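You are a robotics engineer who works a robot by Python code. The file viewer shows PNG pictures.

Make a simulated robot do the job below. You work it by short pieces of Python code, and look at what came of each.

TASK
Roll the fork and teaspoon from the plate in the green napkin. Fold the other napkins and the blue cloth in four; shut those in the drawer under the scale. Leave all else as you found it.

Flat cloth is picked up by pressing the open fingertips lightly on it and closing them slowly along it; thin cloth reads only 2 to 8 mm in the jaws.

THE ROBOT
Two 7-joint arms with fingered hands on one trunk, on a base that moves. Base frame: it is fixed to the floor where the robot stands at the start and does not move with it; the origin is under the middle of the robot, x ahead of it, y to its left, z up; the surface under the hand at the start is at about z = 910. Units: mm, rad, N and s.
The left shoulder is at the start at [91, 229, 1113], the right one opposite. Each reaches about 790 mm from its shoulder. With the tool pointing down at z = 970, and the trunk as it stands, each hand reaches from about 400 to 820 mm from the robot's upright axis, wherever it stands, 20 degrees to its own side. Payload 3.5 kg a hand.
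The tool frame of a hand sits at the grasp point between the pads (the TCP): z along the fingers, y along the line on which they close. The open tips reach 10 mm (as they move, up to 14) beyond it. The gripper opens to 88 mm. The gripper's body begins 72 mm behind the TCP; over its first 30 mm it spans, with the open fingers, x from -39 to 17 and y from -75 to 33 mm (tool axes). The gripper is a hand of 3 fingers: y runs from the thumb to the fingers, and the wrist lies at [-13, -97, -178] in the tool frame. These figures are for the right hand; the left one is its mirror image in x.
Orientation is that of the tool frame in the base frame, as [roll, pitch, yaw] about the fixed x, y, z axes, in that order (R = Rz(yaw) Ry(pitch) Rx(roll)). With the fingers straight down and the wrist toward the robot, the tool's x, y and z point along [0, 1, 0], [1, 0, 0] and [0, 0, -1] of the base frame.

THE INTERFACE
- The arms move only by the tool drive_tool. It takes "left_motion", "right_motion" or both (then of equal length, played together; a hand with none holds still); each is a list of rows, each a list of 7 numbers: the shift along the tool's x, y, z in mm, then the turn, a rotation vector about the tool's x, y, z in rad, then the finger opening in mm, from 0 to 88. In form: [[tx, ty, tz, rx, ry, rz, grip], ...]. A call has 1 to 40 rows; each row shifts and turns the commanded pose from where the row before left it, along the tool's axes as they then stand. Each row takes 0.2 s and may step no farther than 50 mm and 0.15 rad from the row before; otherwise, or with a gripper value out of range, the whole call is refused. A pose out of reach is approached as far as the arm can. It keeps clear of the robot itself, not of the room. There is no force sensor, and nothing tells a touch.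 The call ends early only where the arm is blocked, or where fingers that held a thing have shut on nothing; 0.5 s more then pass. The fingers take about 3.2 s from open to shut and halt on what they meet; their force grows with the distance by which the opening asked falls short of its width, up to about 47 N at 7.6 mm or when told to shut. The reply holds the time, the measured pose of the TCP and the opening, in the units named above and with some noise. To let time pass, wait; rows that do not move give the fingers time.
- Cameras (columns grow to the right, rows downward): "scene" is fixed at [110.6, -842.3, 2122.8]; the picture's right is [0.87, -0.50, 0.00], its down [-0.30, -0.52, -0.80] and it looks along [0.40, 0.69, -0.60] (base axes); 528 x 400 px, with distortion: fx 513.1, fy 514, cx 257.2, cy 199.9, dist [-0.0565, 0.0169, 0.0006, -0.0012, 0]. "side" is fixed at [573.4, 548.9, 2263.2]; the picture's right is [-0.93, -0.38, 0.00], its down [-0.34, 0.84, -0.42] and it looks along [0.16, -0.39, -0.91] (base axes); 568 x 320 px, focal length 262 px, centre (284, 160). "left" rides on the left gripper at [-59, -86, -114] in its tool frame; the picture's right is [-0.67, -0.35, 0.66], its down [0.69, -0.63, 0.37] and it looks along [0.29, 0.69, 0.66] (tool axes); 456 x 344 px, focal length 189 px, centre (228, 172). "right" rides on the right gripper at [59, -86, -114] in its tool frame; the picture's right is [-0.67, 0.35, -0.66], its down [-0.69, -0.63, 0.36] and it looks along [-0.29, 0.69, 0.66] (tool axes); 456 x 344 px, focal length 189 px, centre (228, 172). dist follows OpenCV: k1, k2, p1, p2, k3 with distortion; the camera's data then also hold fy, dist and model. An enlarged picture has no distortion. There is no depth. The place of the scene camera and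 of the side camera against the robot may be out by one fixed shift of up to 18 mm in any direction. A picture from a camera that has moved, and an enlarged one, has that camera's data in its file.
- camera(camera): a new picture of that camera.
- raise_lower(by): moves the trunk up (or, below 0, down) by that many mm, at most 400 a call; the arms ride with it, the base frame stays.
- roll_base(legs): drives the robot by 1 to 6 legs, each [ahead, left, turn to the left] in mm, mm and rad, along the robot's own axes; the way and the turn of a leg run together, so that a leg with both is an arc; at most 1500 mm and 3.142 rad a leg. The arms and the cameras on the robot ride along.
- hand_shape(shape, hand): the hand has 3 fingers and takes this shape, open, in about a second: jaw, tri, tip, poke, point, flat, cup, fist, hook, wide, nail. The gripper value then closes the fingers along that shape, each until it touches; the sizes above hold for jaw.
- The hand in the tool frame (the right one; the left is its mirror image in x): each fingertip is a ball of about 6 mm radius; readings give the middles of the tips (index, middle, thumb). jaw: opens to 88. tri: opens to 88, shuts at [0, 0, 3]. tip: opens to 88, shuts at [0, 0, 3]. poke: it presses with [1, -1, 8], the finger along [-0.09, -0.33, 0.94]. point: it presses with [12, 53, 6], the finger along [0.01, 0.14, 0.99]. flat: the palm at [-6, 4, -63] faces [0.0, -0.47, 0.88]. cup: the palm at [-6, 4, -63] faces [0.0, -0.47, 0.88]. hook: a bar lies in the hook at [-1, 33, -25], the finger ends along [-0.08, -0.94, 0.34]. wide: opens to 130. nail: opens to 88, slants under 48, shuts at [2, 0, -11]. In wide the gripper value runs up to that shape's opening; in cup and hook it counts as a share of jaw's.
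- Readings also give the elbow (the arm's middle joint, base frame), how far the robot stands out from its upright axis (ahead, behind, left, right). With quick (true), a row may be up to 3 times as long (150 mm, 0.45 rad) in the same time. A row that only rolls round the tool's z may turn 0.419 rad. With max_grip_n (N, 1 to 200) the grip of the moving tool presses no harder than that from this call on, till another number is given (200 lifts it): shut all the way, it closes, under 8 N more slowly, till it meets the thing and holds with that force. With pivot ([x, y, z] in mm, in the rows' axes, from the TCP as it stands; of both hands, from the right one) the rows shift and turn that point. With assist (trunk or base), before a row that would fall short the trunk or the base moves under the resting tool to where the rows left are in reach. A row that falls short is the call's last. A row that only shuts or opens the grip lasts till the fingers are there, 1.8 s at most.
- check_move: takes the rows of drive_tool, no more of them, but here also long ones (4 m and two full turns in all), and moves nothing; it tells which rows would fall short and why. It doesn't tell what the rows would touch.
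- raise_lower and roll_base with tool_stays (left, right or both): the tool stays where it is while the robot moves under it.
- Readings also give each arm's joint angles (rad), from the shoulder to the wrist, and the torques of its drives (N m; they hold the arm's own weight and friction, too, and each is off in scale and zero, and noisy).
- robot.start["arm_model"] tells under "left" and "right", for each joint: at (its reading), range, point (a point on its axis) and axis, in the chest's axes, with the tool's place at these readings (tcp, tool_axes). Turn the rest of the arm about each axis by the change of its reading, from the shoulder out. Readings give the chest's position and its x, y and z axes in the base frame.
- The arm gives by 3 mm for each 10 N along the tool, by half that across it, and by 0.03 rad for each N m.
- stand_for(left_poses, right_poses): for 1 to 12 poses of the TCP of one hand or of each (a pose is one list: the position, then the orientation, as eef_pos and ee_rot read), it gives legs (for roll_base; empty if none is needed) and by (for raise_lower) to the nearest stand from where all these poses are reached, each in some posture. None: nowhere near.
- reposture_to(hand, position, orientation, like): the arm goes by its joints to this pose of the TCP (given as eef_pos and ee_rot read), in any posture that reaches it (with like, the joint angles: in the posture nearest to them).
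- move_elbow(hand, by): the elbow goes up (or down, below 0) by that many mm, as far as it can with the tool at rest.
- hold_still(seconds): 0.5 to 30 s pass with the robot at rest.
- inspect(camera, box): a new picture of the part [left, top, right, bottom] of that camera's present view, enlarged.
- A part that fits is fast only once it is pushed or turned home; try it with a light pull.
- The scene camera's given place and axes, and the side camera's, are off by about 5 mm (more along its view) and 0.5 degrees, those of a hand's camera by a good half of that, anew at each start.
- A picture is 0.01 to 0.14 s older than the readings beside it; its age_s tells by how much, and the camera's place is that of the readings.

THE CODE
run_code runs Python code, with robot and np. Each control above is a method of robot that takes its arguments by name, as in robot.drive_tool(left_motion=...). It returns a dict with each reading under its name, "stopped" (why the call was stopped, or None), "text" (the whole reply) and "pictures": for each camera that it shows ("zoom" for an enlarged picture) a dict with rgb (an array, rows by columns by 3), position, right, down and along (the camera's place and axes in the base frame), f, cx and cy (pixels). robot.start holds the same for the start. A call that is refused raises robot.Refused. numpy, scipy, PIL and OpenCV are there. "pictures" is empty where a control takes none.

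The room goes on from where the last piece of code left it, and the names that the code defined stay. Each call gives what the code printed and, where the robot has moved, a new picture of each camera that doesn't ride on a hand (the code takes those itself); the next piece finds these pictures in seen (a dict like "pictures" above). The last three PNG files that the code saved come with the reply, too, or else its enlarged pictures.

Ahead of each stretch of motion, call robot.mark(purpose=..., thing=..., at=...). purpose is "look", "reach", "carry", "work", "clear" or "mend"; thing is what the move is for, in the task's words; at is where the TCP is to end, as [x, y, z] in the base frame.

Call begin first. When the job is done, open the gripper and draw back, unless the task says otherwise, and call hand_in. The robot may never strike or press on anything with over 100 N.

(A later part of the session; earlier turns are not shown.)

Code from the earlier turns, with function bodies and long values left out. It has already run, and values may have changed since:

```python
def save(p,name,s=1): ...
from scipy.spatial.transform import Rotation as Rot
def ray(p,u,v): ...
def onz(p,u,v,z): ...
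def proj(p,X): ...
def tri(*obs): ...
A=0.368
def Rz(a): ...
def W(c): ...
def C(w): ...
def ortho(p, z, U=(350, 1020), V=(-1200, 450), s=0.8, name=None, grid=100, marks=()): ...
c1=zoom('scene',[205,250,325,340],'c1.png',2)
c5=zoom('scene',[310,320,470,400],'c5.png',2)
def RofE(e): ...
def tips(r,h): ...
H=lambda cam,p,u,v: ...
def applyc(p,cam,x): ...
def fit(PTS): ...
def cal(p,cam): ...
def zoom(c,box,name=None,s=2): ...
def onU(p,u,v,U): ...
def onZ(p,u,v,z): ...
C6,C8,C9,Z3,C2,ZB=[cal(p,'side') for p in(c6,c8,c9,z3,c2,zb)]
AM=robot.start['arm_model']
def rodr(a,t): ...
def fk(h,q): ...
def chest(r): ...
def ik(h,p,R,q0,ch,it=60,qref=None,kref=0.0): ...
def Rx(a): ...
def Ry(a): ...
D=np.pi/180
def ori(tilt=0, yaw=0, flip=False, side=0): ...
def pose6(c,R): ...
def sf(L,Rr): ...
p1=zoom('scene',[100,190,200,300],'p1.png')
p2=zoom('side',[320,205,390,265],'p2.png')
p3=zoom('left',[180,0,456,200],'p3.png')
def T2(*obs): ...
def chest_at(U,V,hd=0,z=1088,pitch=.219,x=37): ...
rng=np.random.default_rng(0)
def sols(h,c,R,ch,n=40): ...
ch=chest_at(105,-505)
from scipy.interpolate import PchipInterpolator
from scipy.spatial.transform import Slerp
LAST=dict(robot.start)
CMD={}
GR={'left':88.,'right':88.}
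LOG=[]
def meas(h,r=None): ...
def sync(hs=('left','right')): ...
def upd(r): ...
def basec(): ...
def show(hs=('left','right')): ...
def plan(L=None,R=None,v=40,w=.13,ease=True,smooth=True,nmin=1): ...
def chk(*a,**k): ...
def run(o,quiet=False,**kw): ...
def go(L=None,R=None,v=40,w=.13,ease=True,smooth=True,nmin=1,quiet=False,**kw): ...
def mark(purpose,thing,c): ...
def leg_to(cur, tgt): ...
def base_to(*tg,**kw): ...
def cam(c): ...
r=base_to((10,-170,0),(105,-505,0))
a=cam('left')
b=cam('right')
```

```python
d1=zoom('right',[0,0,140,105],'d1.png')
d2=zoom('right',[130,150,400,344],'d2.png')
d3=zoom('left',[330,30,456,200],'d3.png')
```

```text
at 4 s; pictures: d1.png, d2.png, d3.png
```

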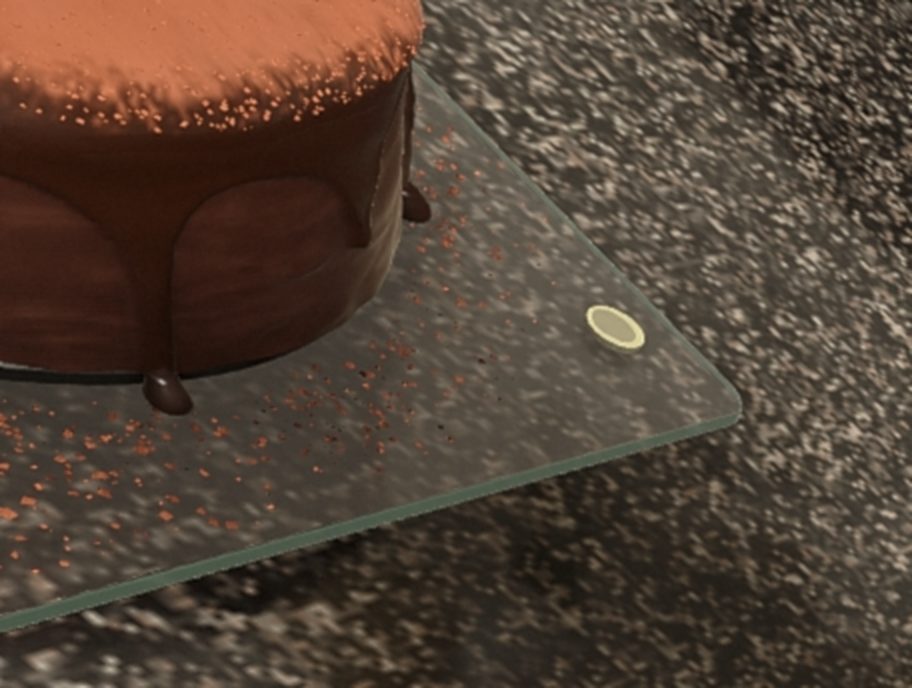

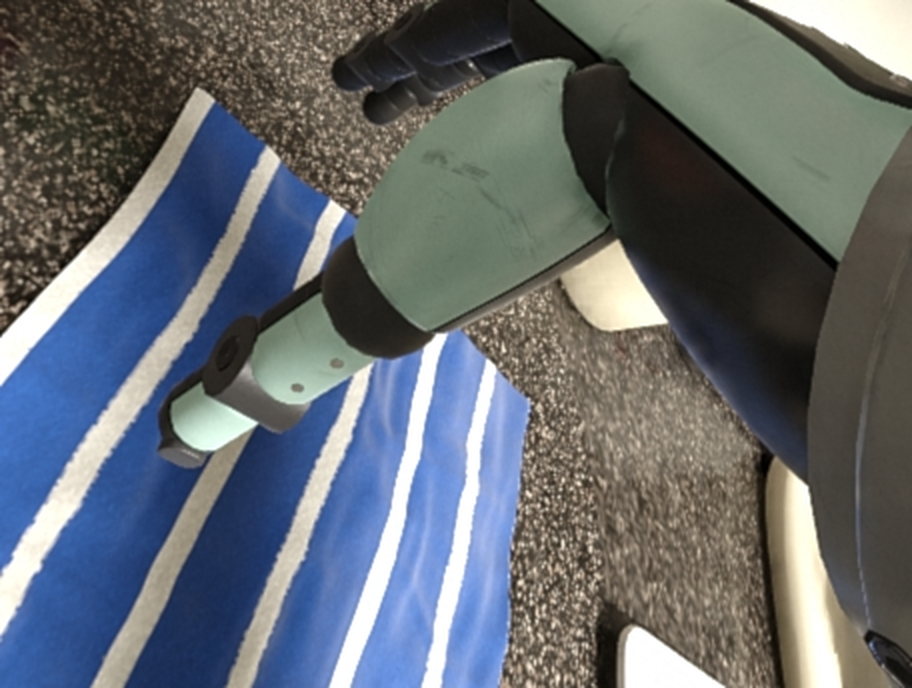

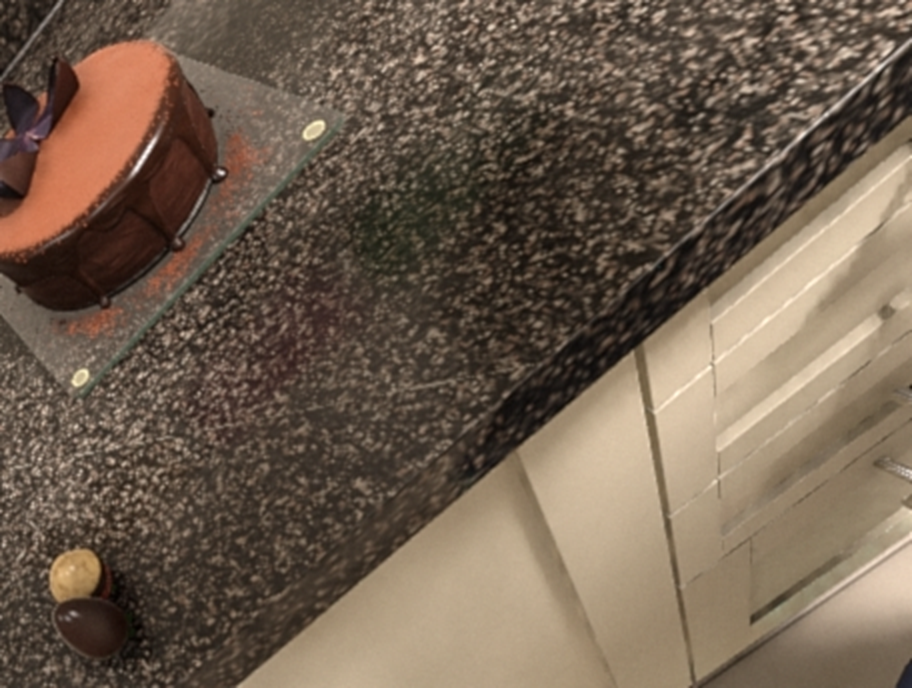

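```python
print(onZ(d1,616/2,327/2,914.5),'F3 764.3 -243.2')
print(onZ(d2,197/2,89/2,913),'723.7 -475.7'); print(onZ(d2,528/2,401/2,913),'722.1 -777.9')
print(onZ(d3,315/2,130/2,914.5),'583.4 -256',onZ(d3,80/2,378/2,914.5),'586.3 -73.2')
print('scale corner',onZ(d2,625/2,627/2,928),[onZ(Z3,u/2,v/2,928) for u,v in[(575,303),(739,298),(729,202),(568,206)]])
C5=cal(c5,'scene');C1=cal(c1,'scene')
print(T2((d1,616,327),(C1,899,377),(C2,162,244)),T2((d2,197,89),(C5,360,325),(C9,954,363)))
Rp=ori(-1.2,0)
chk(R=[((575,-690,985),Rp),((570,-738,935),Rp),((570,-738,920),Rp),((570,-835,920),Rp)])
```

```text
[ 764.43 -242.39  914.5 ] F3 764.3 -243.2
[ 723.63 -476.06  913.  ] 723.7 -475.7
[ 723.47 -778.01  913.  ] 722.1 -777.9
[ 583.3  -257.98  914.5 ] 583.4 -256 [585.46 -73.11 914.5 ] 586.3 -73.2
scale corner [ 636.11 -875.36  928.  ] [array([ 641.49, -870.35,  928.  ]), array([ 425.1 , -881.35,  928.  ]), array([  427.68, -1050.24,   928.  ]), array([  648.92, -1040.4 ,   928.  ])]
(array([ 763.87, -243.14,  915.17]), [0.3, 0.2, 0.1]) (array([ 723.46, -475.79,  913.72]), [0.4, 0.3, 0.1])
rows 12 every row is in reach
right fingertips at the last pose, as now bent (base frame): [[875.0, -553.0, 918.0], [881.0, -566.0, 917.0], [784.0, -593.0, 921.0]]
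at 4 s; pictures: scene, side
```

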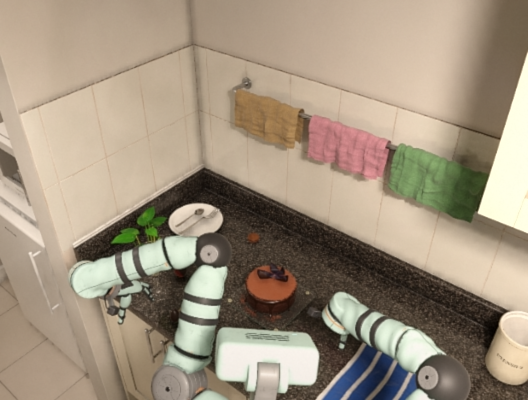

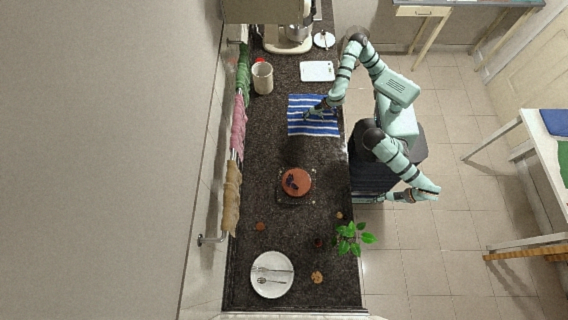

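```python
Rp=ori(1.5,0)
mark('reach','blue cloth (make room for the green napkin)',(570,-742,920))
go(R=[((575,-700,985),Rp),((570,-742,940),Rp),((570,-742,926),Rp)])
print(LAST['right_joint torques'],LAST['right_fingertips'])
for z in(922,919.5):
    go(R=[((570,-742,z),Rp)]); print(LAST['right_joint torques'],LAST['right_fingertips'],C(tips(LAST,'right'))[:,2])
e1=zoom('right',[130,110,330,300],'e1.png')
```

```text
t 6.3 stopped None base [ 107.15 -507.63    0.  ] chest [ 141.55 -506.54 1088.  ] pitch 0.218
  right [ 568.81 -742.65  926.3 ] off [-1.19 -0.65  0.3 ] ang 0.003 g 87.6 q [ 2.3   1.52 -2.18  2.41 -2.5   1.11 -1.86] elb [ 336. -978. 1231.]
[8.86, -1.8, 4.85, -1.36, -0.2, -0.16, 0.06] [[5.1, 49.1, 2.3], [-8.5, 50.3, 3.6], [0.3, -49.8, 0.6]]
t 7.6 stopped None base [ 107.15 -507.63    0.  ] chest [ 141.79 -506.74 1088.  ] pitch 0.218
  right [ 569.01 -742.41  923.3 ] off [-0.99 -0.41  1.3 ] ang 0.003 g 87.6 q [ 2.28  1.52 -2.18  2.41 -2.52  1.11 -1.85] elb [ 337. -978. 1230.]
[8.65, -0.77, 4.39, -1.04, -0.19, -0.09, 0.0] [[5.1, 49.1, 2.3], [-8.5, 50.3, 3.6], [0.3, -49.8, 0.6]] [922.22 920.92 921.48]
t 8.3 stopped None base [ 107.15 -507.63    0.  ] chest [ 141.89 -506.77 1088.  ] pitch 0.218
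  right [ 568.78 -742.75  920.7 ] off [-1.22 -0.75  1.2 ] ang 0.003 g 87.6 q [ 2.28  1.52 -2.18  2.41 -2.52  1.11 -1.84] elb [ 338. -978. 1229.]
[8.36, -1.38, 4.41, -0.54, -0.42, -0.02, 0.04] [[5.1, 49.1, 2.3], [-8.5, 50.3, 3.6], [0.3, -49.8, 0.6]] [919.62 918.32 918.88]
at 8 s; pictures: scene, side, e1.png
```

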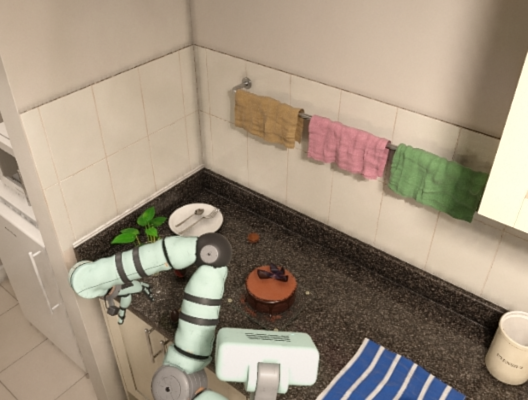

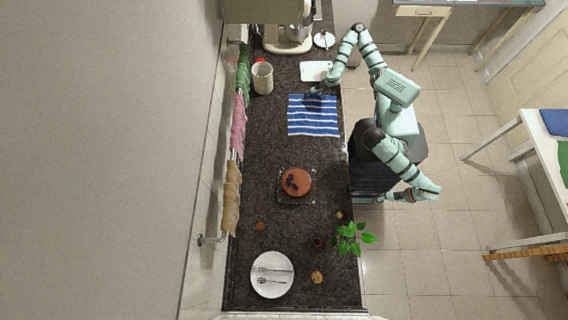

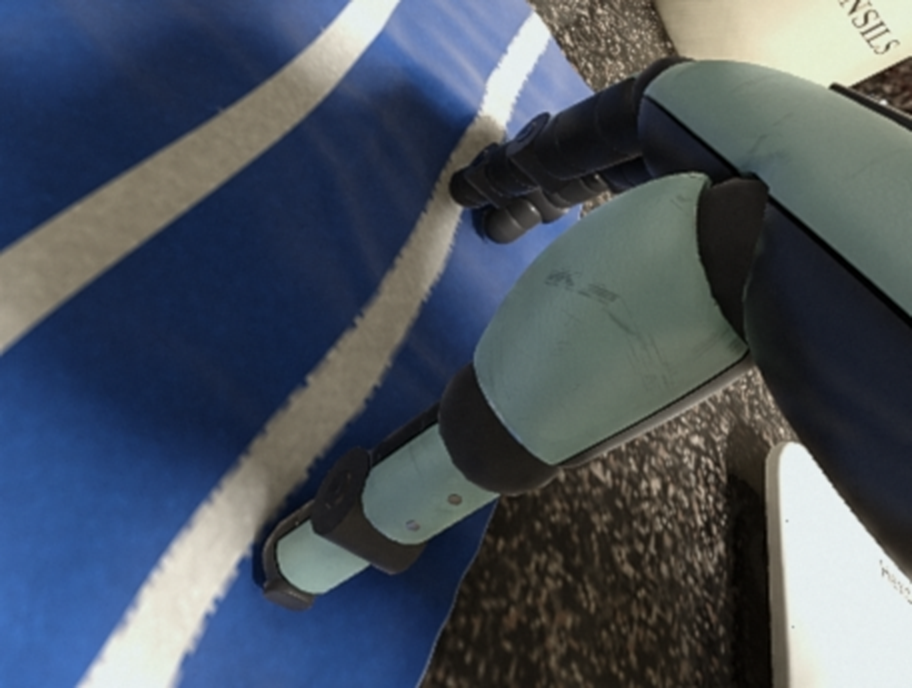

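```python
go(R=[((570,-742,917.3),Rp)]); print(LAST['right_joint torques'],LAST['right_fingertips'],C(tips(LAST,'right'))[:,2])
e1=zoom('right',[130,110,330,300],'e1.png')
```

```text
t 8.7 stopped None base [ 107.15 -507.63    0.  ] chest [ 141.79 -506.74 1088.  ] pitch 0.218
  right [ 568.35 -742.47  919.6 ] off [-1.65 -0.47  2.3 ] ang 0.003 g 87.6 q [ 2.27  1.52 -2.18  2.41 -2.53  1.11 -1.84] elb [ 338. -978. 1229.]
[8.05, -1.75, 4.45, -0.86, -0.06, -0.13, -0.01] [[5.1, 49.1, 2.3], [-8.5, 50.3, 3.6], [0.3, -49.8, 0.6]] [918.52 917.22 917.78]
at 9 s; pictures: scene, side, e1.png
```

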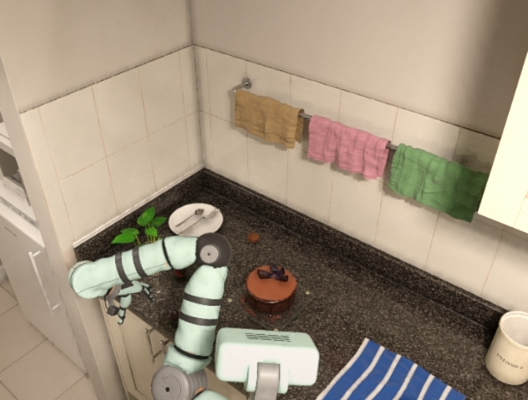

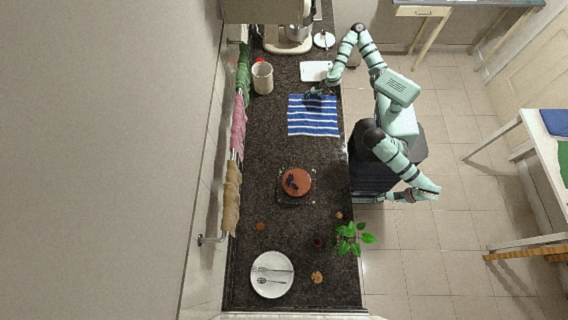

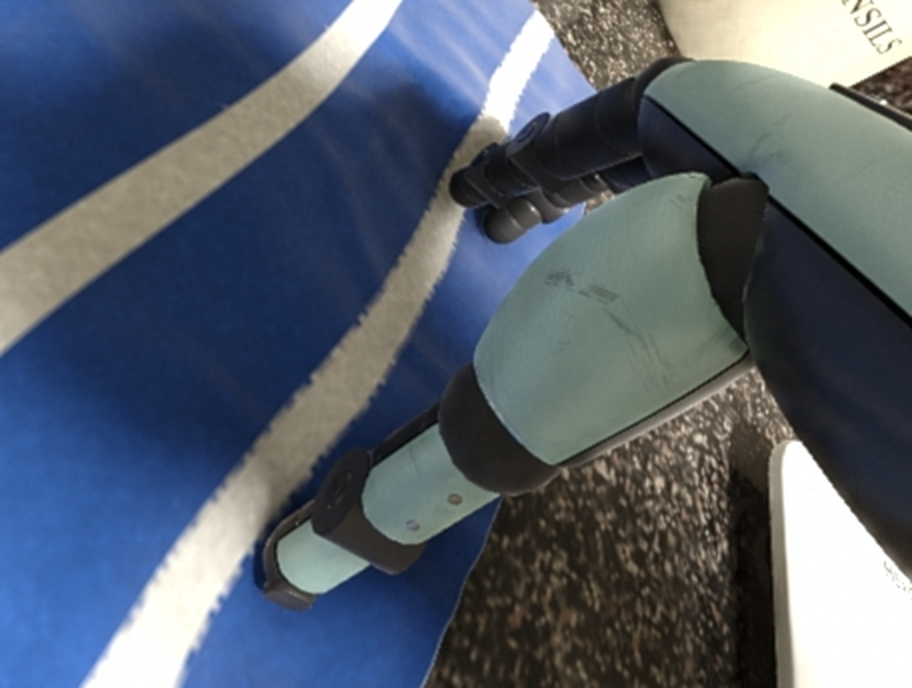

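```python
mark('work','blue cloth (make room for the green napkin)',(570,-824,918))
go(R=[((570,-824,917.8),Rp)],v=14)
def top(name='top.png',z=913,U=(350,1000),V=(-950,-200),box=(255,55,365,180),s=1.4,marks=()):
    p=zoom('side',box); ortho(p,z,U=U,V=V,s=s,name=name,grid=50,marks=marks); return p
pt=top()
e1=zoom('right',[0,0,456,344],'e1.png')
```

```text
t 10.5 stopped None base [ 107.15 -507.63    0.  ] chest [ 141.48 -506.72 1087.6 ] pitch 0.218
  right [ 568.69 -824.7   919.4 ] off [-1.31 -0.7   1.6 ] ang 0.004 g 87.9 q [ 2.23  1.81 -2.18  2.34 -2.4   0.99 -2.2 ] elb [  265. -1020.  1195.]
at 10 s; pictures: scene, side, top.png, e1.png
```

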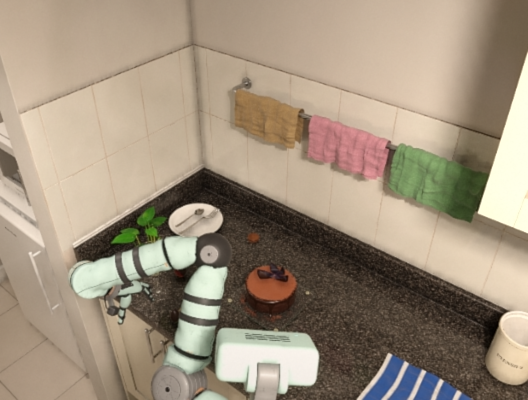

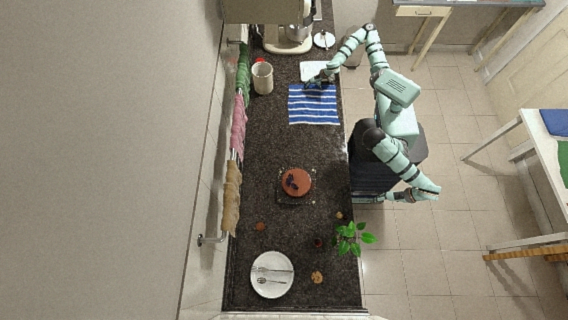

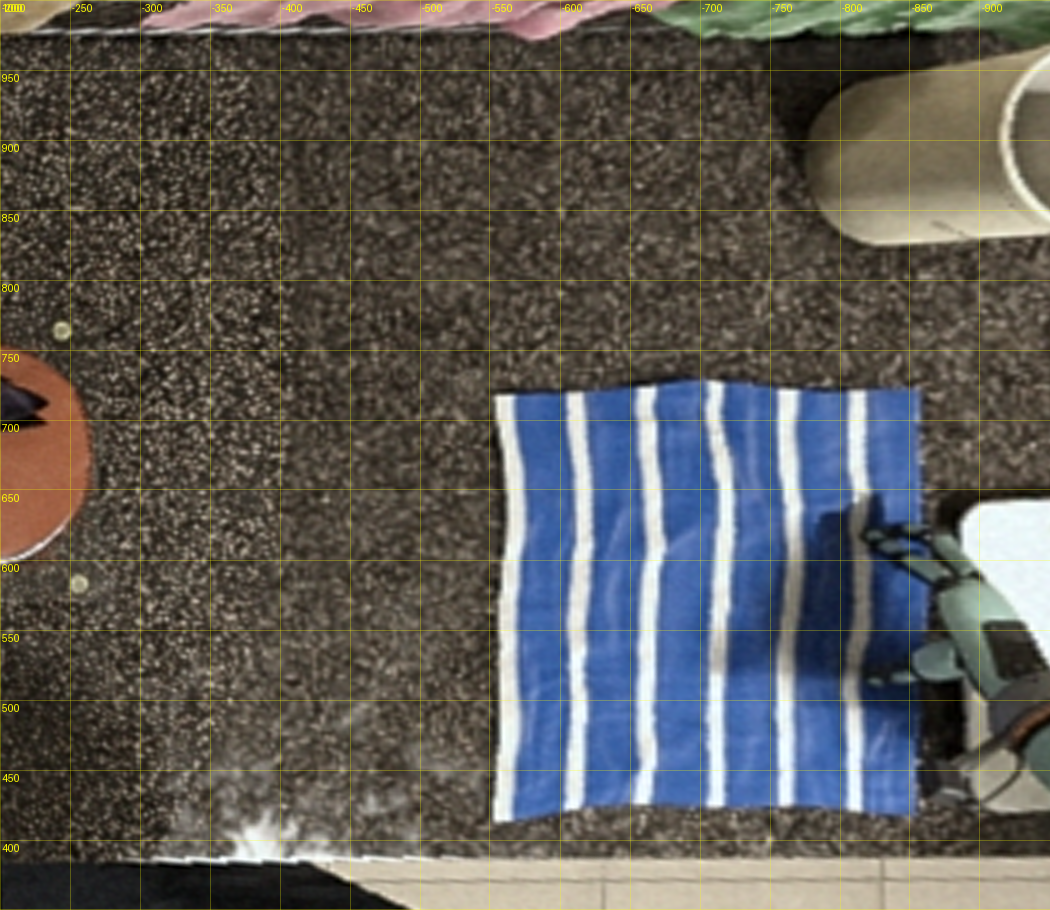

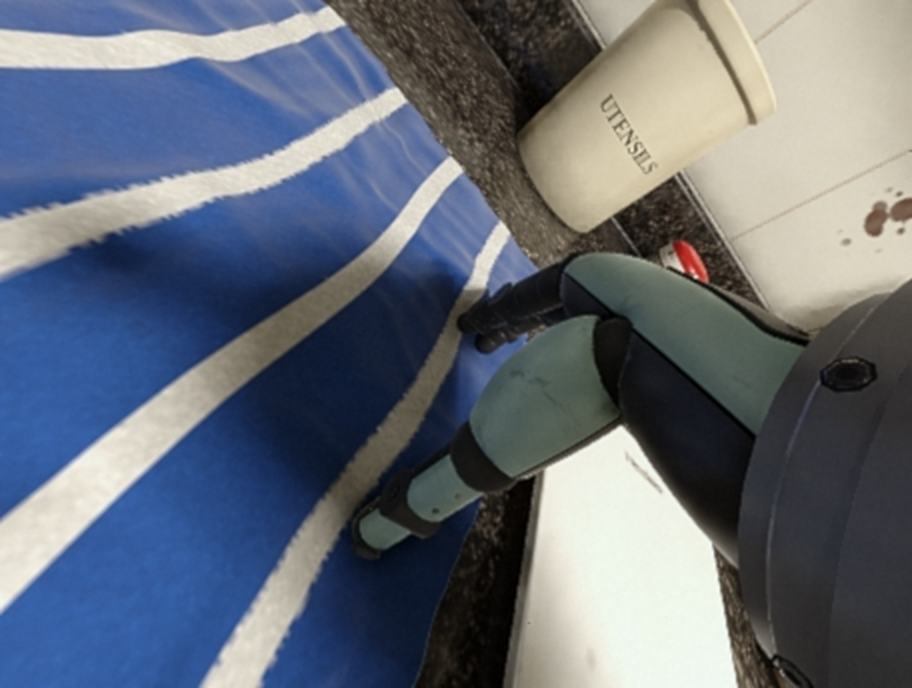

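```python
def trunk(by,**kw):
    r=upd(robot.raise_lower(by=by,**kw)); sync()
    if r['stopped']: print(r['text'])
    show(); print(r['trunk travel left (down, up)'],r['stands out']); return r
mark('clear','blue cloth',(570,-824,1120))
r=trunk(200)
```

```text
t 13.5 stopped None base [ 107.15 -507.63    0.  ] chest [  83.04 -507.34 1293.6 ] pitch 0.023
  left [ 279.54  -31.9  1311.4 ] off [0. 0. 0.] ang 0.000 g 87.6 q [ 2.26  0.52  1.43  2.24  0.44  2.32 -0.02] elb [ 360. -240. 1525.]
  right [ 569.59 -825.15 1117.6 ] off [0. 0. 0.] ang 0.000 g 87.9 q [ 1.31  1.59 -1.4   2.12 -2.37  1.05 -2.33] elb [  253. -1018.  1366.]
[-369.0, 86.0] [530.0, 260.0, 540.0, 590.0]
at 13 s; pictures: scene, side
```

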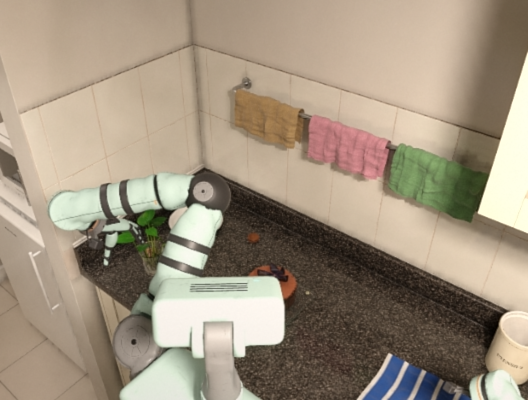

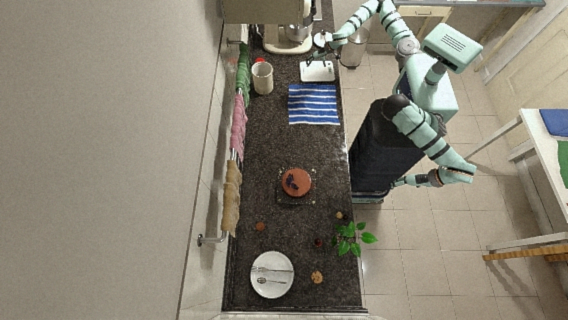

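```python
ch=chest(LAST)
for h,v,sg in(('left',-405,-1),('right',-605,1)):
  for t in(120,130,140):
    for yw in(0,12):
        best=None
        for U in range(860,940,5):
            q,ep,er,P=ik(h,W((U,v,1325)),ori(t,sg*yw,True),[1.5,.3,-.4,.6,.1,-.7,-2.1],ch,it=120)
            if ep<1.5 and er<.01: best=(U,q.round(2))
        print(h,t,yw,best)
g1=zoom('scene',[380,130,500,230],'g1.png')
g2=zoom('side',[222,35,262,115],'g2.png')
a=cam('left');b=cam('right'); save(np.hstack([a['rgb'],b['rgb']]),'h.png',1.7)
```

```text
left 120 0 (910, array([ 1.51,  0.16, -0.49,  0.4 , -0.03, -0.56, -2.05]))
left 120 12 (920, array([ 1.54,  0.22, -0.61,  0.29,  0.64, -0.28, -2.73]))
left 130 0 (910, array([ 1.54,  0.1 , -0.58,  0.19, -0.72, -0.37, -1.38]))
left 130 12 (915, array([ 1.46,  0.16, -0.31,  0.31, -0.37, -0.07, -2.16]))
left 140 0 (895, array([ 1.43,  0.11, -0.51,  0.32, -1.24, -0.48, -0.95]))
left 140 12 (900, array([ 1.4 , -0.03,  0.68,  0.4 , -1.17,  0.21, -2.5 ]))
right 120 0 (915, array([ 1.6 ,  0.12, -0.55,  0.19, -0.06, -0.45, -2.  ]))
right 120 12 (920, array([ 1.52,  0.23, -0.59,  0.34,  0.54, -0.32, -2.64]))
right 130 0 (910, array([ 1.54,  0.1 , -0.57,  0.19, -0.72, -0.39, -1.39]))
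right 130 12 (915, array([ 1.44,  0.18, -0.35,  0.35, -0.35, -0.11, -2.12]))
right 140 0 (895, array([ 1.42,  0.11, -0.5 ,  0.34, -1.19, -0.49, -1.  ]))
right 140 12 (905, array([ 1.5 ,  0.02,  1.  ,  0.19, -1.12,  0.31, -2.89]))
at 13 s; pictures: g1.png, g2.png, h.png
```

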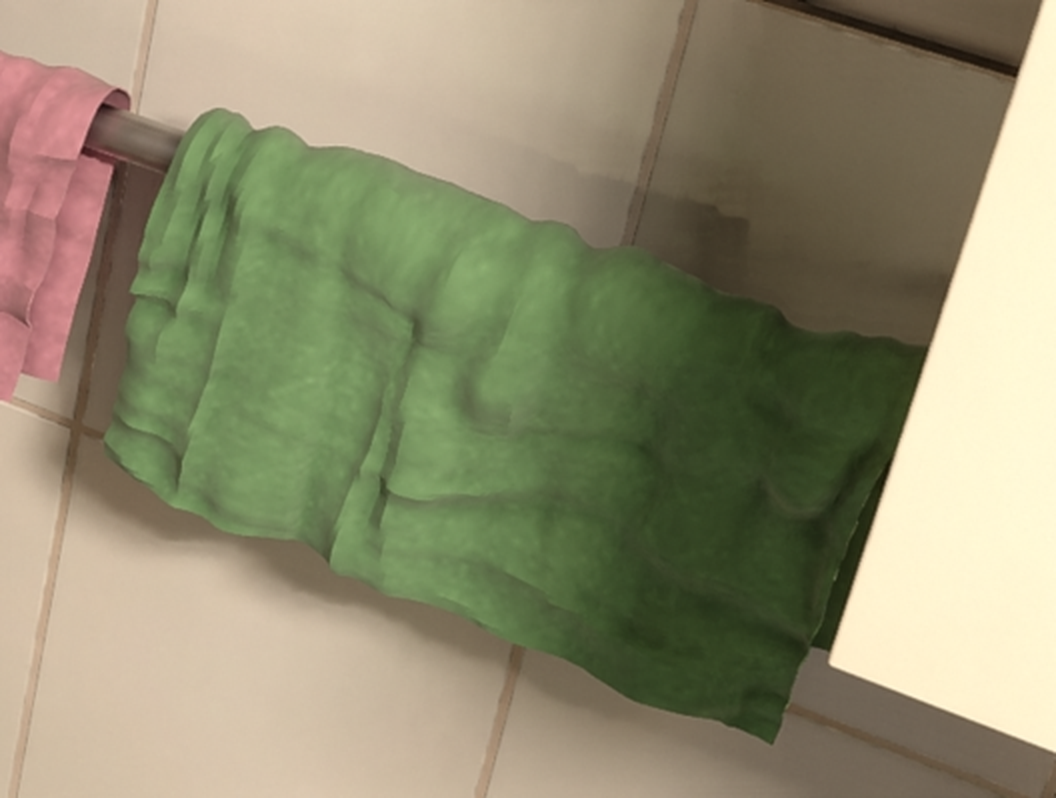

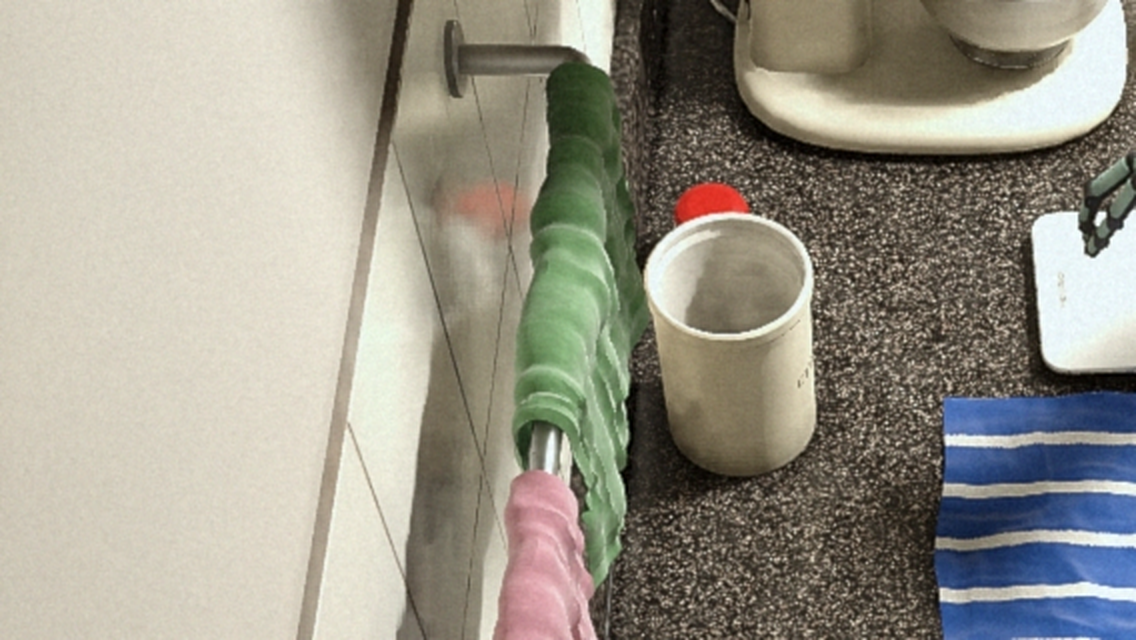

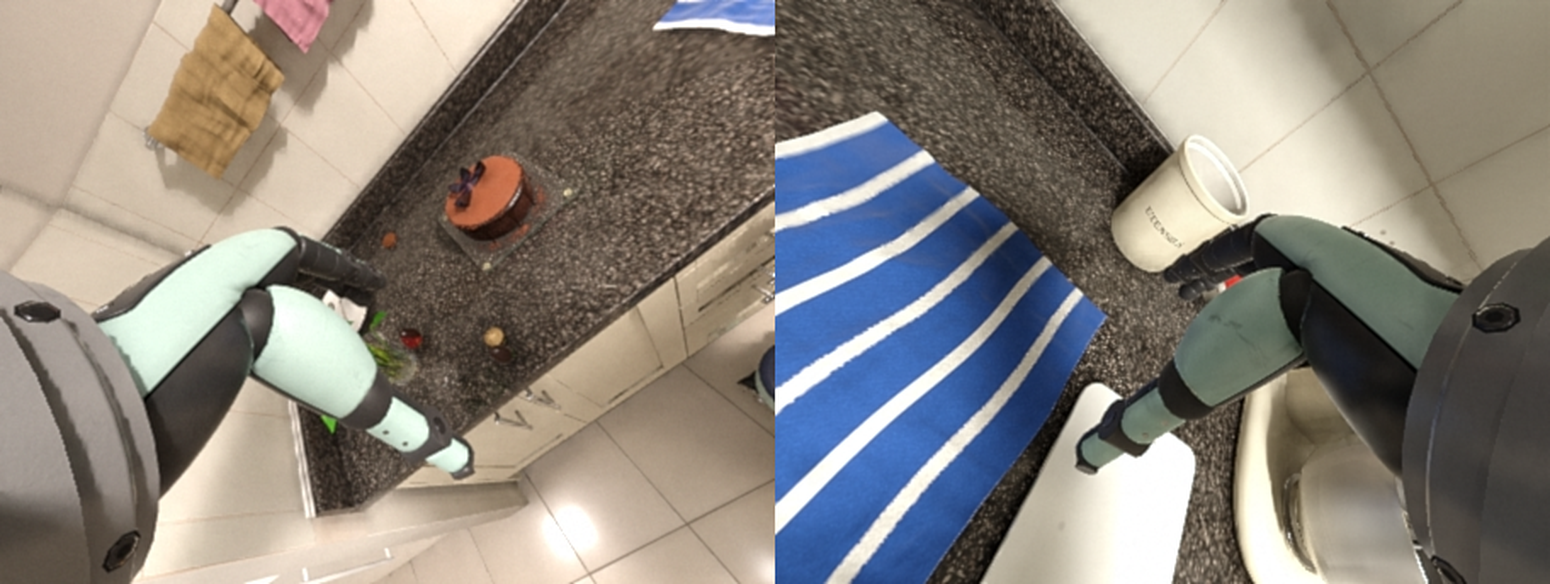

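```python
def armpts(h,q,ch):
    x,Rr,P,Ax=fk(h,q); cp,cR=ch; x=cR@x+cp; Rr=cR@Rr; P=P@cR.T+cp
    camp=x+Rr@np.array([59 if h=='right' else -59,-86,-114])
    return C(x),C(P[3]),C(P[5]),C(camp)
ch=chest(LAST); Rg=ori(138,0,True); QT={}
for h,v in(('left',-408),('right',-602)):
    q,ep,er,P=ik(h,W((815,v,1360)),Rg,[1.3,.4,-.7,1.,.4,-.7,-2.1],ch,it=120,qref=np.array([1.3,.4,-.8,1.,.4,-.7,-2.1]),kref=.2)
    QT[h]=q; print(h,q,ep,er); q0=np.array(LAST[h+'_joint angles'])
    for s in np.linspace(0,1,9): print('   ',*[a.round() for a in armpts(h,q0+(q-q0)*s,ch)])
```

```text
left [ 1.16  0.36 -0.63  1.25 -0.26 -0.93 -1.66] 0.002281493652662076 1.2554107162175533e-05
    [ 276.  -33. 1313.] [ 358. -241. 1525.] [ 178.  -20. 1490.] [ 190.  -92. 1427.]
    [ 158.    8. 1366.] [ 381. -241. 1496.] [ 185.  -41. 1561.] [ 134.  -81. 1489.]
    [  79.    5. 1507.] [ 401. -241. 1464.] [ 220.  -84. 1623.] [ 127. -105. 1604.]
    [  97.  -63. 1683.] [ 418. -241. 1428.] [ 282. -145. 1663.] [ 204. -169. 1715.]
    [ 225. -179. 1810.] [ 430. -242. 1389.] [ 364. -215. 1667.] [ 351. -250. 1756.]
    [ 422. -303. 1828.] [ 438. -242. 1345.] [ 454. -286. 1629.] [ 511. -311. 1702.]
    [ 619. -391. 1728.] [ 439. -241. 1299.] [ 536. -348. 1548.] [ 625. -337. 1583.]
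    [ 757. -423. 1552.] [ 434. -240. 1251.] [ 596. -394. 1432.] [ 675. -341. 1451.]
    [ 815. -408. 1360.] [ 420. -239. 1204.] [ 624. -421. 1293.] [ 675. -349. 1333.]
right [ 1.16  0.36 -0.63  1.25 -0.26 -0.95 -1.65] 0.0021634151985848223 1.1914924540332768e-05
    [ 567. -827. 1119.] [  252. -1019.  1365.] [ 465. -840. 1294.] [ 478. -768. 1231.]
    [ 599. -728. 1144.] [  291. -1003.  1347.] [ 498. -810. 1300.] [ 504. -720. 1265.]
    [ 621. -637. 1193.] [ 326. -982. 1328.] [ 527. -777. 1305.] [ 527. -681. 1307.]
    [ 640. -568. 1262.] [ 357. -955. 1307.] [ 552. -744. 1310.] [ 549. -657. 1351.]
    [ 662. -531. 1337.] [ 382. -925. 1285.] [ 572. -712. 1314.] [ 574. -648. 1387.]
    [ 694. -528. 1400.] [ 401. -891. 1263.] [ 590. -680. 1315.] [ 602. -652. 1407.]
    [ 735. -550. 1431.] [ 415. -854. 1242.] [ 604. -650. 1312.] [ 632. -662. 1404.]
    [ 780. -581. 1418.] [ 422. -815. 1222.] [ 616. -620. 1305.] [ 658. -667. 1378.]
    [ 815. -602. 1360.] [ 423. -774. 1203.] [ 624. -589. 1293.] [ 675. -661. 1333.]
at 13 s; pictures: none, as the robot has not moved
```

```python
def rowsof(h,wps):
    p,Rm=CMD[h]; g=GR[h]; rows=[]
    for wp in wps:
        p2=W(wp[0]) if wp[0] is not None else p; R2=wp[1] if len(wp)>1 and wp[1] is not None else Rm
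        if len(wp)>2 and wp[2] is not None: g=wp[2]
        rows.append([float(a) for a in np.r_[Rm.T@(p2-p),Rot.from_matrix(Rm.T@R2).as_rotvec(),g]]); p,Rm=p2,R2
    return rows
def chk(L=None,R=None):
    r=robot.check_move(**{h+'_motion':rowsof(h,x) for h,x in(('left',L),('right',R)) if x}); print(r['text']); return r
def roll(R,a): return R@Rz(a*D)
# left: supinate = turn about tool z; try both senses
for sg in(1,-1):
    L=[((450,-200,1320),roll(ori(35,-15),sg*20)),((640,-340,1330),roll(ori(80,-10),sg*70)),((760,-400,1345),roll(ori(120,0),sg*135)),((815,-408,1360),Rg),((700,-408,1300),ori(90,0,True)),((700,-310,1150),ori(60,0,True)),((480,-310,935),ori(40,0,True))]
    print(sg); chk(L=L)
    Rr=[((610,-760,1200),roll(ori(35,0),sg*20)),((700,-680,1280),roll(ori(80,0),sg*70)),((770,-620,1335),roll(ori(120,0),sg*135)),((815,-602,1360),Rg),((700,-602,1300),ori(90,0,True)),((700,-505,1150),ori(60,0,True)),((480,-505,935),ori(40,0,True))]
    chk(R=Rr)
```

```text
1
left hand would fall short: row 2, 3, 4, 5, 6, 7 (row 2: the arm would meet the robot's body; short by 128.0 mm and 0.611 rad; another posture of the arm reaches the last pose; with assist the robot looks for a place from which the rows are in reach)
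left fingertips at the last pose, as now bent (base frame): [[521.0, -126.0, 903.0], [526.0, -140.0, 902.0], [593.0, -104.0, 967.0]]
right hand would fall short: row 1, 2, 3, 4, 5, 6 (row 1: joint 5 at its end (1 is at the shoulder); short by 51.0 mm and 0.332 rad; another posture of the arm reaches the last pose; with assist the robot looks for a place from which the rows are in reach)
right fingertips at the last pose, as now bent (base frame): [[597.0, -316.0, 903.0], [592.0, -303.0, 902.0], [666.0, -284.0, 968.0]]
-1
left hand would fall short: row 1, 2, 3, 4, 5, 6, 7 (row 1: joint 4 at its end (1 is at the shoulder); short by 113.0 mm and 0.279 rad; another posture of the arm reaches the last pose; with assist the robot looks for a place from which the rows are in reach)
left fingertips at the last pose, as now bent (base frame): [[521.0, -127.0, 903.0], [526.0, -140.0, 902.0], [593.0, -104.0, 967.0]]
right hand would fall short: row 1, 2, 3, 4, 5, 6, 7 (row 1: joint 5 at its end (1 is at the shoulder); short by 8.0 mm and 0.052 rad; another posture of the arm reaches the last pose; with assist the robot looks for a place from which the rows are in reach)
right fingertips at the last pose, as now bent (base frame): [[597.0, -316.0, 903.0], [592.0, -303.0, 902.0], [666.0, -284.0, 968.0]]
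at 13 s; pictures: scene, side
```

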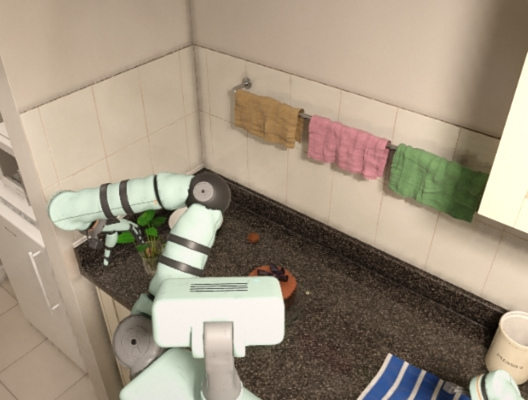

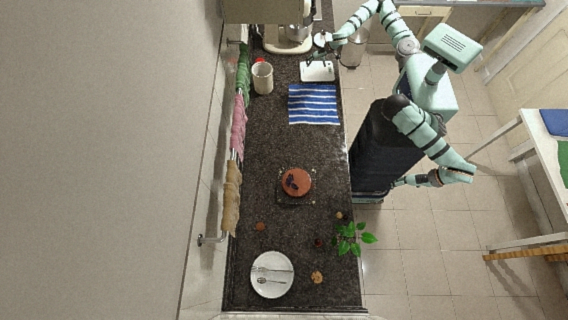

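```python
def chest_model(U,V,hd,by):
    bs=[-169,0,200,286]
    return chest_at(U,V,hd,z=np.interp(by,bs,[915,1088,1293.6,1381]),pitch=np.interp(by,bs,[.40,.219,.023,0]),x=np.interp(by,bs,[85,35,-24,-30]))
def track(h,q,wps,ch,n=6,verbose=True):
    q=np.array(q,float); x,Rr,P,Ax=fk(h,q); p=ch[1]@x+ch[0]; Rm=ch[1]@Rr; lim=np.array(AM[h]['range']); worst=0; mm=9
    for wp in wps:
        p2=W(wp[0]); R2=wp[1]; sl=Slerp([0,1],Rot.from_matrix([Rm,R2]))
        for s in np.linspace(0,1,n+1)[1:]:
            q,ep,er,P=ik(h,p+(p2-p)*s,sl(s).as_matrix(),q,ch,it=30); worst=max(worst,ep+100*er); mm=min(mm,(q-lim[:,0]).min(),(lim[:,1]-q).min())
        p,Rm=p2,R2
        if verbose: print('  ',h,np.round(wp[0]),q.round(2),'err %.0f %.2f'%(ep,er),'elb',C(P[3]).round(),'wr',C(P[5]).round())
    return q,worst,mm
ch1=chest_model(107,-507,0,100)
for h,v,v2 in(('left',-408,-310),('right',-602,-505)):
    track(h,QT[h],[((815,v,1260),Rg),((906,v,1332),Rg),((760,v,1400),ori(100,0,True)),((680,v,1300),ori(70,0,True)),((730,v2,1170),ori(50,0,True)),((600,v2,1030),ori(45,0,True)),((480,v2,930),ori(40,0,True))],ch1)
```

```text
left [ 815 -408 1260] [ 1.18  0.41 -0.58  1.44 -0.19 -1.05 -1.73] err 0 0.00 elb [ 444. -227. 1080.] wr [ 624. -421. 1193.]
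   left [ 906 -408 1332] [ 1.57  0.33 -0.63  0.76 -0.24 -0.68 -1.71] err 0 0.00 elb [ 473. -287. 1187.] wr [ 715. -421. 1265.]
   left [ 760 -408 1400] [ 1.67  0.3  -0.16  1.34  0.94 -2.18 -1.91] err 0 0.00 elb [ 472. -296. 1224.] wr [ 568. -421. 1465.]
   left [ 680 -408 1300] [ 1.87 -0.38  0.87  1.5   0.3  -2.84 -2.16] err 22 0.05 elb [ 405. -467. 1217.] wr [ 548. -403. 1458.]
   left [ 730 -310 1170] [ 1.71 -0.21  1.04  1.24  0.29 -2.83 -2.3 ] err 0 0.00 elb [ 442. -408. 1188.] wr [ 656. -323. 1359.]
   left [ 600 -310 1030] [ 1.31 -0.38  0.96  2.02  0.14 -2.84 -2.61] err 126 0.30 elb [ 401. -422. 1075.] wr [ 524. -239. 1259.]
   left [ 480 -310  930] [ 0.66 -0.38  0.46  2.42  0.21 -2.84 -2.63] err 174 0.52 elb [ 303. -389.  951.] wr [ 423. -258. 1177.]
   right [ 815 -602 1260] [ 1.19  0.4  -0.59  1.43 -0.19 -1.06 -1.72] err 0 0.00 elb [ 445. -784. 1080.] wr [ 624. -589. 1193.]
   right [ 906 -602 1332] [ 1.58  0.32 -0.64  0.74 -0.25 -0.68 -1.69] err 0 0.00 elb [ 472. -724. 1189.] wr [ 715. -589. 1265.]
   right [ 760 -602 1400] [ 1.68  0.28 -0.16  1.33  0.91 -2.18 -1.91] err 0 0.00 elb [ 472. -713. 1224.] wr [ 568. -589. 1465.]
   right [ 680 -602 1300] [ 1.87 -0.38  0.86  1.49  0.3  -2.84 -2.14] err 25 0.05 elb [ 405. -549. 1217.] wr [ 549. -608. 1458.]
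   right [ 730 -505 1170] [ 1.81 -0.29  0.74  0.77  0.46 -2.59 -1.84] err 0 0.00 elb [ 422. -572. 1212.] wr [ 656. -492. 1358.]
   right [ 600 -505 1030] [ 1.17 -0.38  0.49  1.9   0.16 -2.84 -2.  ] err 275 0.67 elb [ 385. -595. 1048.] wr [ 541. -669. 1278.]
   right [ 480 -505  930] [ 0.27 -0.38 -0.26  2.    0.38 -2.84 -1.88] err 170 0.43 elb [ 210. -624.  917.] wr [ 452. -575. 1064.]
at 13 s; pictures: none, as the robot has not moved
```

```python
def summ(h,c,R,ch,n=30,br=-1,pr=True):
    S=[s for s in sols(h,c,R,ch,n) if s[0][5]*br>0]
    if not S:
        if pr: print('   none')
        return None
    S.sort(key=lambda s:s[0][2])
    if pr:
        for s in (S[0],S[len(S)//2],S[-1]): print('   ',s[0].round(2),s[1].round())
    return S
m=AM['right']; ax=np.array(m['axis']); print([np.degrees(np.arccos(ax[i]@ax[i+1])).round() for i in range(6)], np.array(m['tool_axes'])@ax[6])
for by in(100,200):
  ch1=chest_model(107,-507,0,by)
  for c,t in[((700,-505,1170),75),((700,-505,1170),60),((600,-505,1030),60),((500,-505,935),60),((560,-505,935),55)]:
    print(by,c,t); summ('right',c,ori(t,0,True),ch1)
```

```text
[np.float64(90.0), np.float64(90.0), np.float64(90.0), np.float64(90.0), np.float64(60.0), np.float64(60.0)] [0.  0.6 0.8]
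100 (700, -505, 1170) 75
    [ 2.3   0.57 -1.88  1.51  1.93 -1.22 -1.36] [ 417. -733. 1387.]
    [ 1.37  0.05 -0.37  1.49  1.33 -2.66 -1.27] [ 451. -673. 1112.]
    [ 1.31 -0.38  0.12  1.48  0.52 -2.51 -1.89] [ 394. -575. 1086.]
100 (700, -505, 1170) 60
    [ 1.54  0.13 -0.4   1.24  1.83 -2.84 -1.03] [ 464. -678. 1166.]
    [ 1.54  0.13 -0.4   1.24  1.83 -2.84 -1.03] [ 464. -678. 1166.]
    [ 1.54  0.13 -0.4   1.24  1.83 -2.84 -1.03] [ 464. -678. 1166.]
100 (600, -505, 1030) 60
    [ 1.72  0.57 -1.38  1.81  1.79 -1.77 -0.96] [ 470. -777. 1233.]
    [ 1.53  0.51 -1.17  1.8   1.79 -2.05 -0.9 ] [ 470. -777. 1177.]
    [ 1.53  0.51 -1.17  1.8   1.79 -2.05 -0.9 ] [ 470. -777. 1177.]
100 (500, -505, 935) 60
    [ 2.8  -0.26 -2.48  2.03  0.43 -0.08  0.55] [ 283. -505. 1372.]
    [ 1.77  0.45 -1.72  2.07  1.56 -1.58 -0.56] [ 473. -740. 1231.]
    [ 0.36 -0.32 -0.63  2.03  0.84 -2.84 -1.36] [ 229. -631.  918.]
100 (560, -505, 935) 55
    [ 1.43  0.48 -1.34  1.85  1.63 -1.87 -0.88] [ 464. -779. 1138.]
    [ 0.83  0.07 -0.7   1.83  1.58 -2.84 -0.83] [ 367. -716.  968.]
    [ 0.55 -0.38 -0.38  1.81  0.82 -2.76 -1.52] [ 274. -611.  944.]
200 (700, -505, 1170) 75
    [ 1.72  0.47 -1.52  1.42  1.52 -1.45 -1.28] [ 439. -751. 1360.]
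    [ 1.06 -0.03 -0.41  1.39  0.83 -2.17 -1.68] [ 393. -676. 1157.]
    [ 1.   -0.26 -0.14  1.39  0.47 -2.13 -1.96] [ 361. -624. 1141.]
200 (700, -505, 1170) 60
    [ 2.07  0.35 -2.05  1.18  2.29 -1.09 -1.75] [ 411. -691. 1441.]
    [ 1.3   0.13 -0.58  1.17  1.39 -2.25 -1.48] [ 427. -696. 1229.]
    [ 1.2  -0.18 -0.1   1.16  0.9  -2.42 -1.7 ] [ 394. -631. 1190.]
200 (600, -505, 1030) 60
    [ 2.12  0.17 -2.32  1.6   1.81 -0.62 -1.19] [ 403. -643. 1430.]
    [ 0.97  0.23 -0.9   1.6   1.29 -2.15 -1.22] [ 389. -751. 1135.]
    [ 0.57 -0.38 -0.26  1.58  0.45 -2.27 -1.92] [ 273. -613. 1065.]
200 (500, -505, 935) 60
    [ 0.93  0.33 -1.33  1.8   1.16 -1.94 -0.93] [ 378. -779. 1122.]
    [ 0.06 -0.38 -0.53  1.76  0.14 -1.97 -2.08] [ 153. -622. 1020.]
    [ 0.06 -0.38 -0.53  1.76  0.14 -1.97 -2.08] [ 153. -622. 1020.]
200 (560, -505, 935) 55
    [ 1.95  0.04 -2.39  1.55  1.66 -0.55 -1.03] [ 413. -622. 1366.]
    [ 0.99  0.31 -1.23  1.56  1.25 -1.8  -1.19] [ 391. -768. 1139.]
    [ 0.35 -0.38 -0.33  1.53  0.3  -2.04 -2.04] [ 225. -620. 1038.]
at 13 s; pictures: none, as the robot has not moved
```

```python
def repost(h,c,R,like=None):
    p6=pose6(c,R); kw={} if like is None else {'like':[float(a) for a in like]}
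    r=upd(robot.reposture_to(hand=h,position=p6[:3],orientation=p6[3:],**kw)); CMD[h]=(W(c),R)
    if r['stopped']: print(r['text']); sync([h])
    show([h]); return r
def ikq3(h,c,R,q3,ch=None,q0=None):
    ch=ch or chest(LAST); q=np.array(q0 if q0 is not None else [1.3,.5,q3,1.3,.6,-1.,-1.],float)
    for i in range(6):
        ref=q.copy(); ref[2]=q3
        q,ep,er,P=ik(h,W(c),R,q,ch,it=60,qref=ref,kref=.5)
    return q,ep,er,C(P[3])
for h,v in(('right',-602),('left',-408)):
    QT[h]=ikq3(h,(800,v,1355),Rg,-1.25,q0=QT[h])[0]; print(QT[h])
for h,v in(('right',-602),('left',-408)):
    mark('reach','green napkin',(800,v,1355))
    try: repost(h,(800,v,1355),Rg,QT[h])
    except robot.Refused as e: print(h,'refused',e)
```

```text
[ 1.42  0.62 -1.22  1.36  0.04 -1.21 -1.12]
[ 1.42  0.62 -1.22  1.35  0.03 -1.19 -1.12]
t 16.9 stopped None base [ 107.15 -507.63    0.  ] chest [  83.36 -505.96 1295.5 ] pitch 0.023
  right [ 799.88 -601.74 1354.8 ] off [-0.12  0.26 -0.2 ] ang 0.005 g 87.9 q [ 1.59  0.67 -1.51  1.39  0.18 -1.27 -0.89] elb [ 434. -815. 1341.]
left refused it found no way there; nothing moved
at 17 s; pictures: scene, side
```

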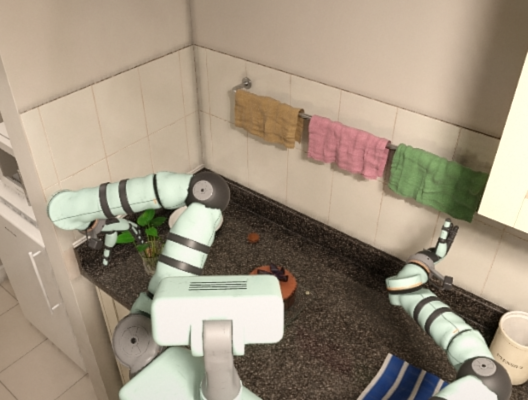

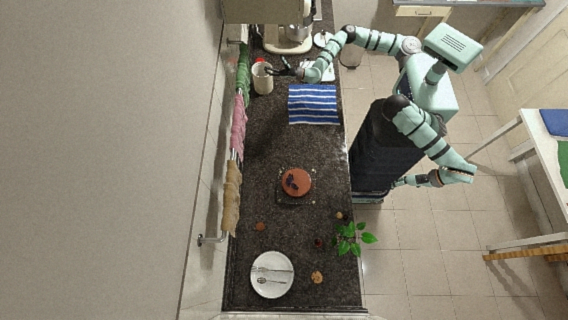

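```python
from scipy.optimize import minimize
def segdev(P):
    a,b=P[0],P[-1]; d=b-a; t=np.clip((P-a)@d/max(d@d,1e-6),0,1); return np.linalg.norm(P-a-t[:,None]*d,axis=1).max()
def jpath(h,qa,qb,ch,n=9): return np.array([armpts(h,qa+(qb-qa)*s,ch) for s in np.linspace(0,1,n)])
ch=chest(LAST); q0=np.array(LAST['left_joint angles']); qT=QT['left']; lim=np.array(AM['left']['range'])
def cost(qm):
    c=0
    for qa,qb in((q0,qm),(qm,qT)):
        P=jpath('left',qa,qb,ch,7); T=P[:,0]
        c+=np.linalg.norm(np.diff(T,axis=0),axis=1).sum()+5*max(0,segdev(T)-140)+60*np.linalg.norm(qb-qa)
        c+=5*np.maximum(0,1290-T[:,2]).max()+5*np.maximum(0,T[:,0]-830).max()+5*np.maximum(0,-440-T[:,1]).max()
    return c
best=None
for k in range(4):
    s=minimize(cost,(q0+qT)/2+rng.normal(0,.3,7),method='L-BFGS-B',bounds=[(a+.15,b-.15) for a,b in lim],options={'maxiter':40})
    if best is None or s.fun<best.fun: best=s
    print(s.fun,s.x)
qm=best.x
for qa,qb in((q0,qm),(qm,qT)):
    P=jpath('left',qa,qb,ch,6); print(segdev(P[:,0]))
    for p in P: print('   ',*p.round())
```

```text
1415.2720006703998 [ 0.33  0.62  0.75  1.51 -0.63  2.71  0.32]
1415.2720006710106 [ 0.33  0.62  0.75  1.51 -0.63  2.71  0.32]
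1415.2720006747306 [ 0.33  0.62  0.75  1.51 -0.63  2.71  0.32]
1415.2720006715654 [ 0.33  0.62  0.75  1.51 -0.63  2.71  0.32]
90.34593434498537
    [ 275.  -32. 1314.] [ 359. -240. 1526.] [ 178.  -19. 1491.] [ 189.  -91. 1428.]
    [ 223.  -13. 1313.] [ 411. -205. 1431.] [ 224.   -5. 1515.] [ 216.  -78. 1453.]
    [ 193.   -8. 1337.] [ 423. -168. 1325.] [ 295.    9. 1511.] [ 272.  -67. 1456.]
    [ 200.  -11. 1362.] [ 393. -132. 1222.] [ 373.   27. 1460.] [ 340.  -51. 1413.]
    [ 236.  -16. 1359.] [ 326. -103. 1137.] [ 427.   53. 1356.] [ 385.  -26. 1319.]
    [ 275.  -15. 1311.] [ 231.  -82. 1081.] [ 424.   82. 1215.] [ 372.    4. 1193.]
101.90779536709253
    [ 275.  -15. 1311.] [ 231.  -82. 1081.] [ 424.   82. 1215.] [ 372.    4. 1193.]
    [ 463. -135. 1408.] [ 295. -100. 1108.] [ 535.  -30. 1250.] [ 520. -124. 1265.]
    [ 630. -278. 1444.] [ 348. -123. 1146.] [ 597. -157. 1284.] [ 638. -244. 1294.]
    [ 745. -397. 1408.] [ 388. -148. 1190.] [ 619. -276. 1304.] [ 702. -320. 1281.]
    [ 801. -436. 1354.] [ 416. -172. 1240.] [ 616. -368. 1304.] [ 706. -338. 1283.]
    [ 800. -407. 1357.] [ 431. -194. 1293.] [ 609. -419. 1290.] [ 660. -348. 1330.]
at 17 s; pictures: none, as the robot has not moved
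```

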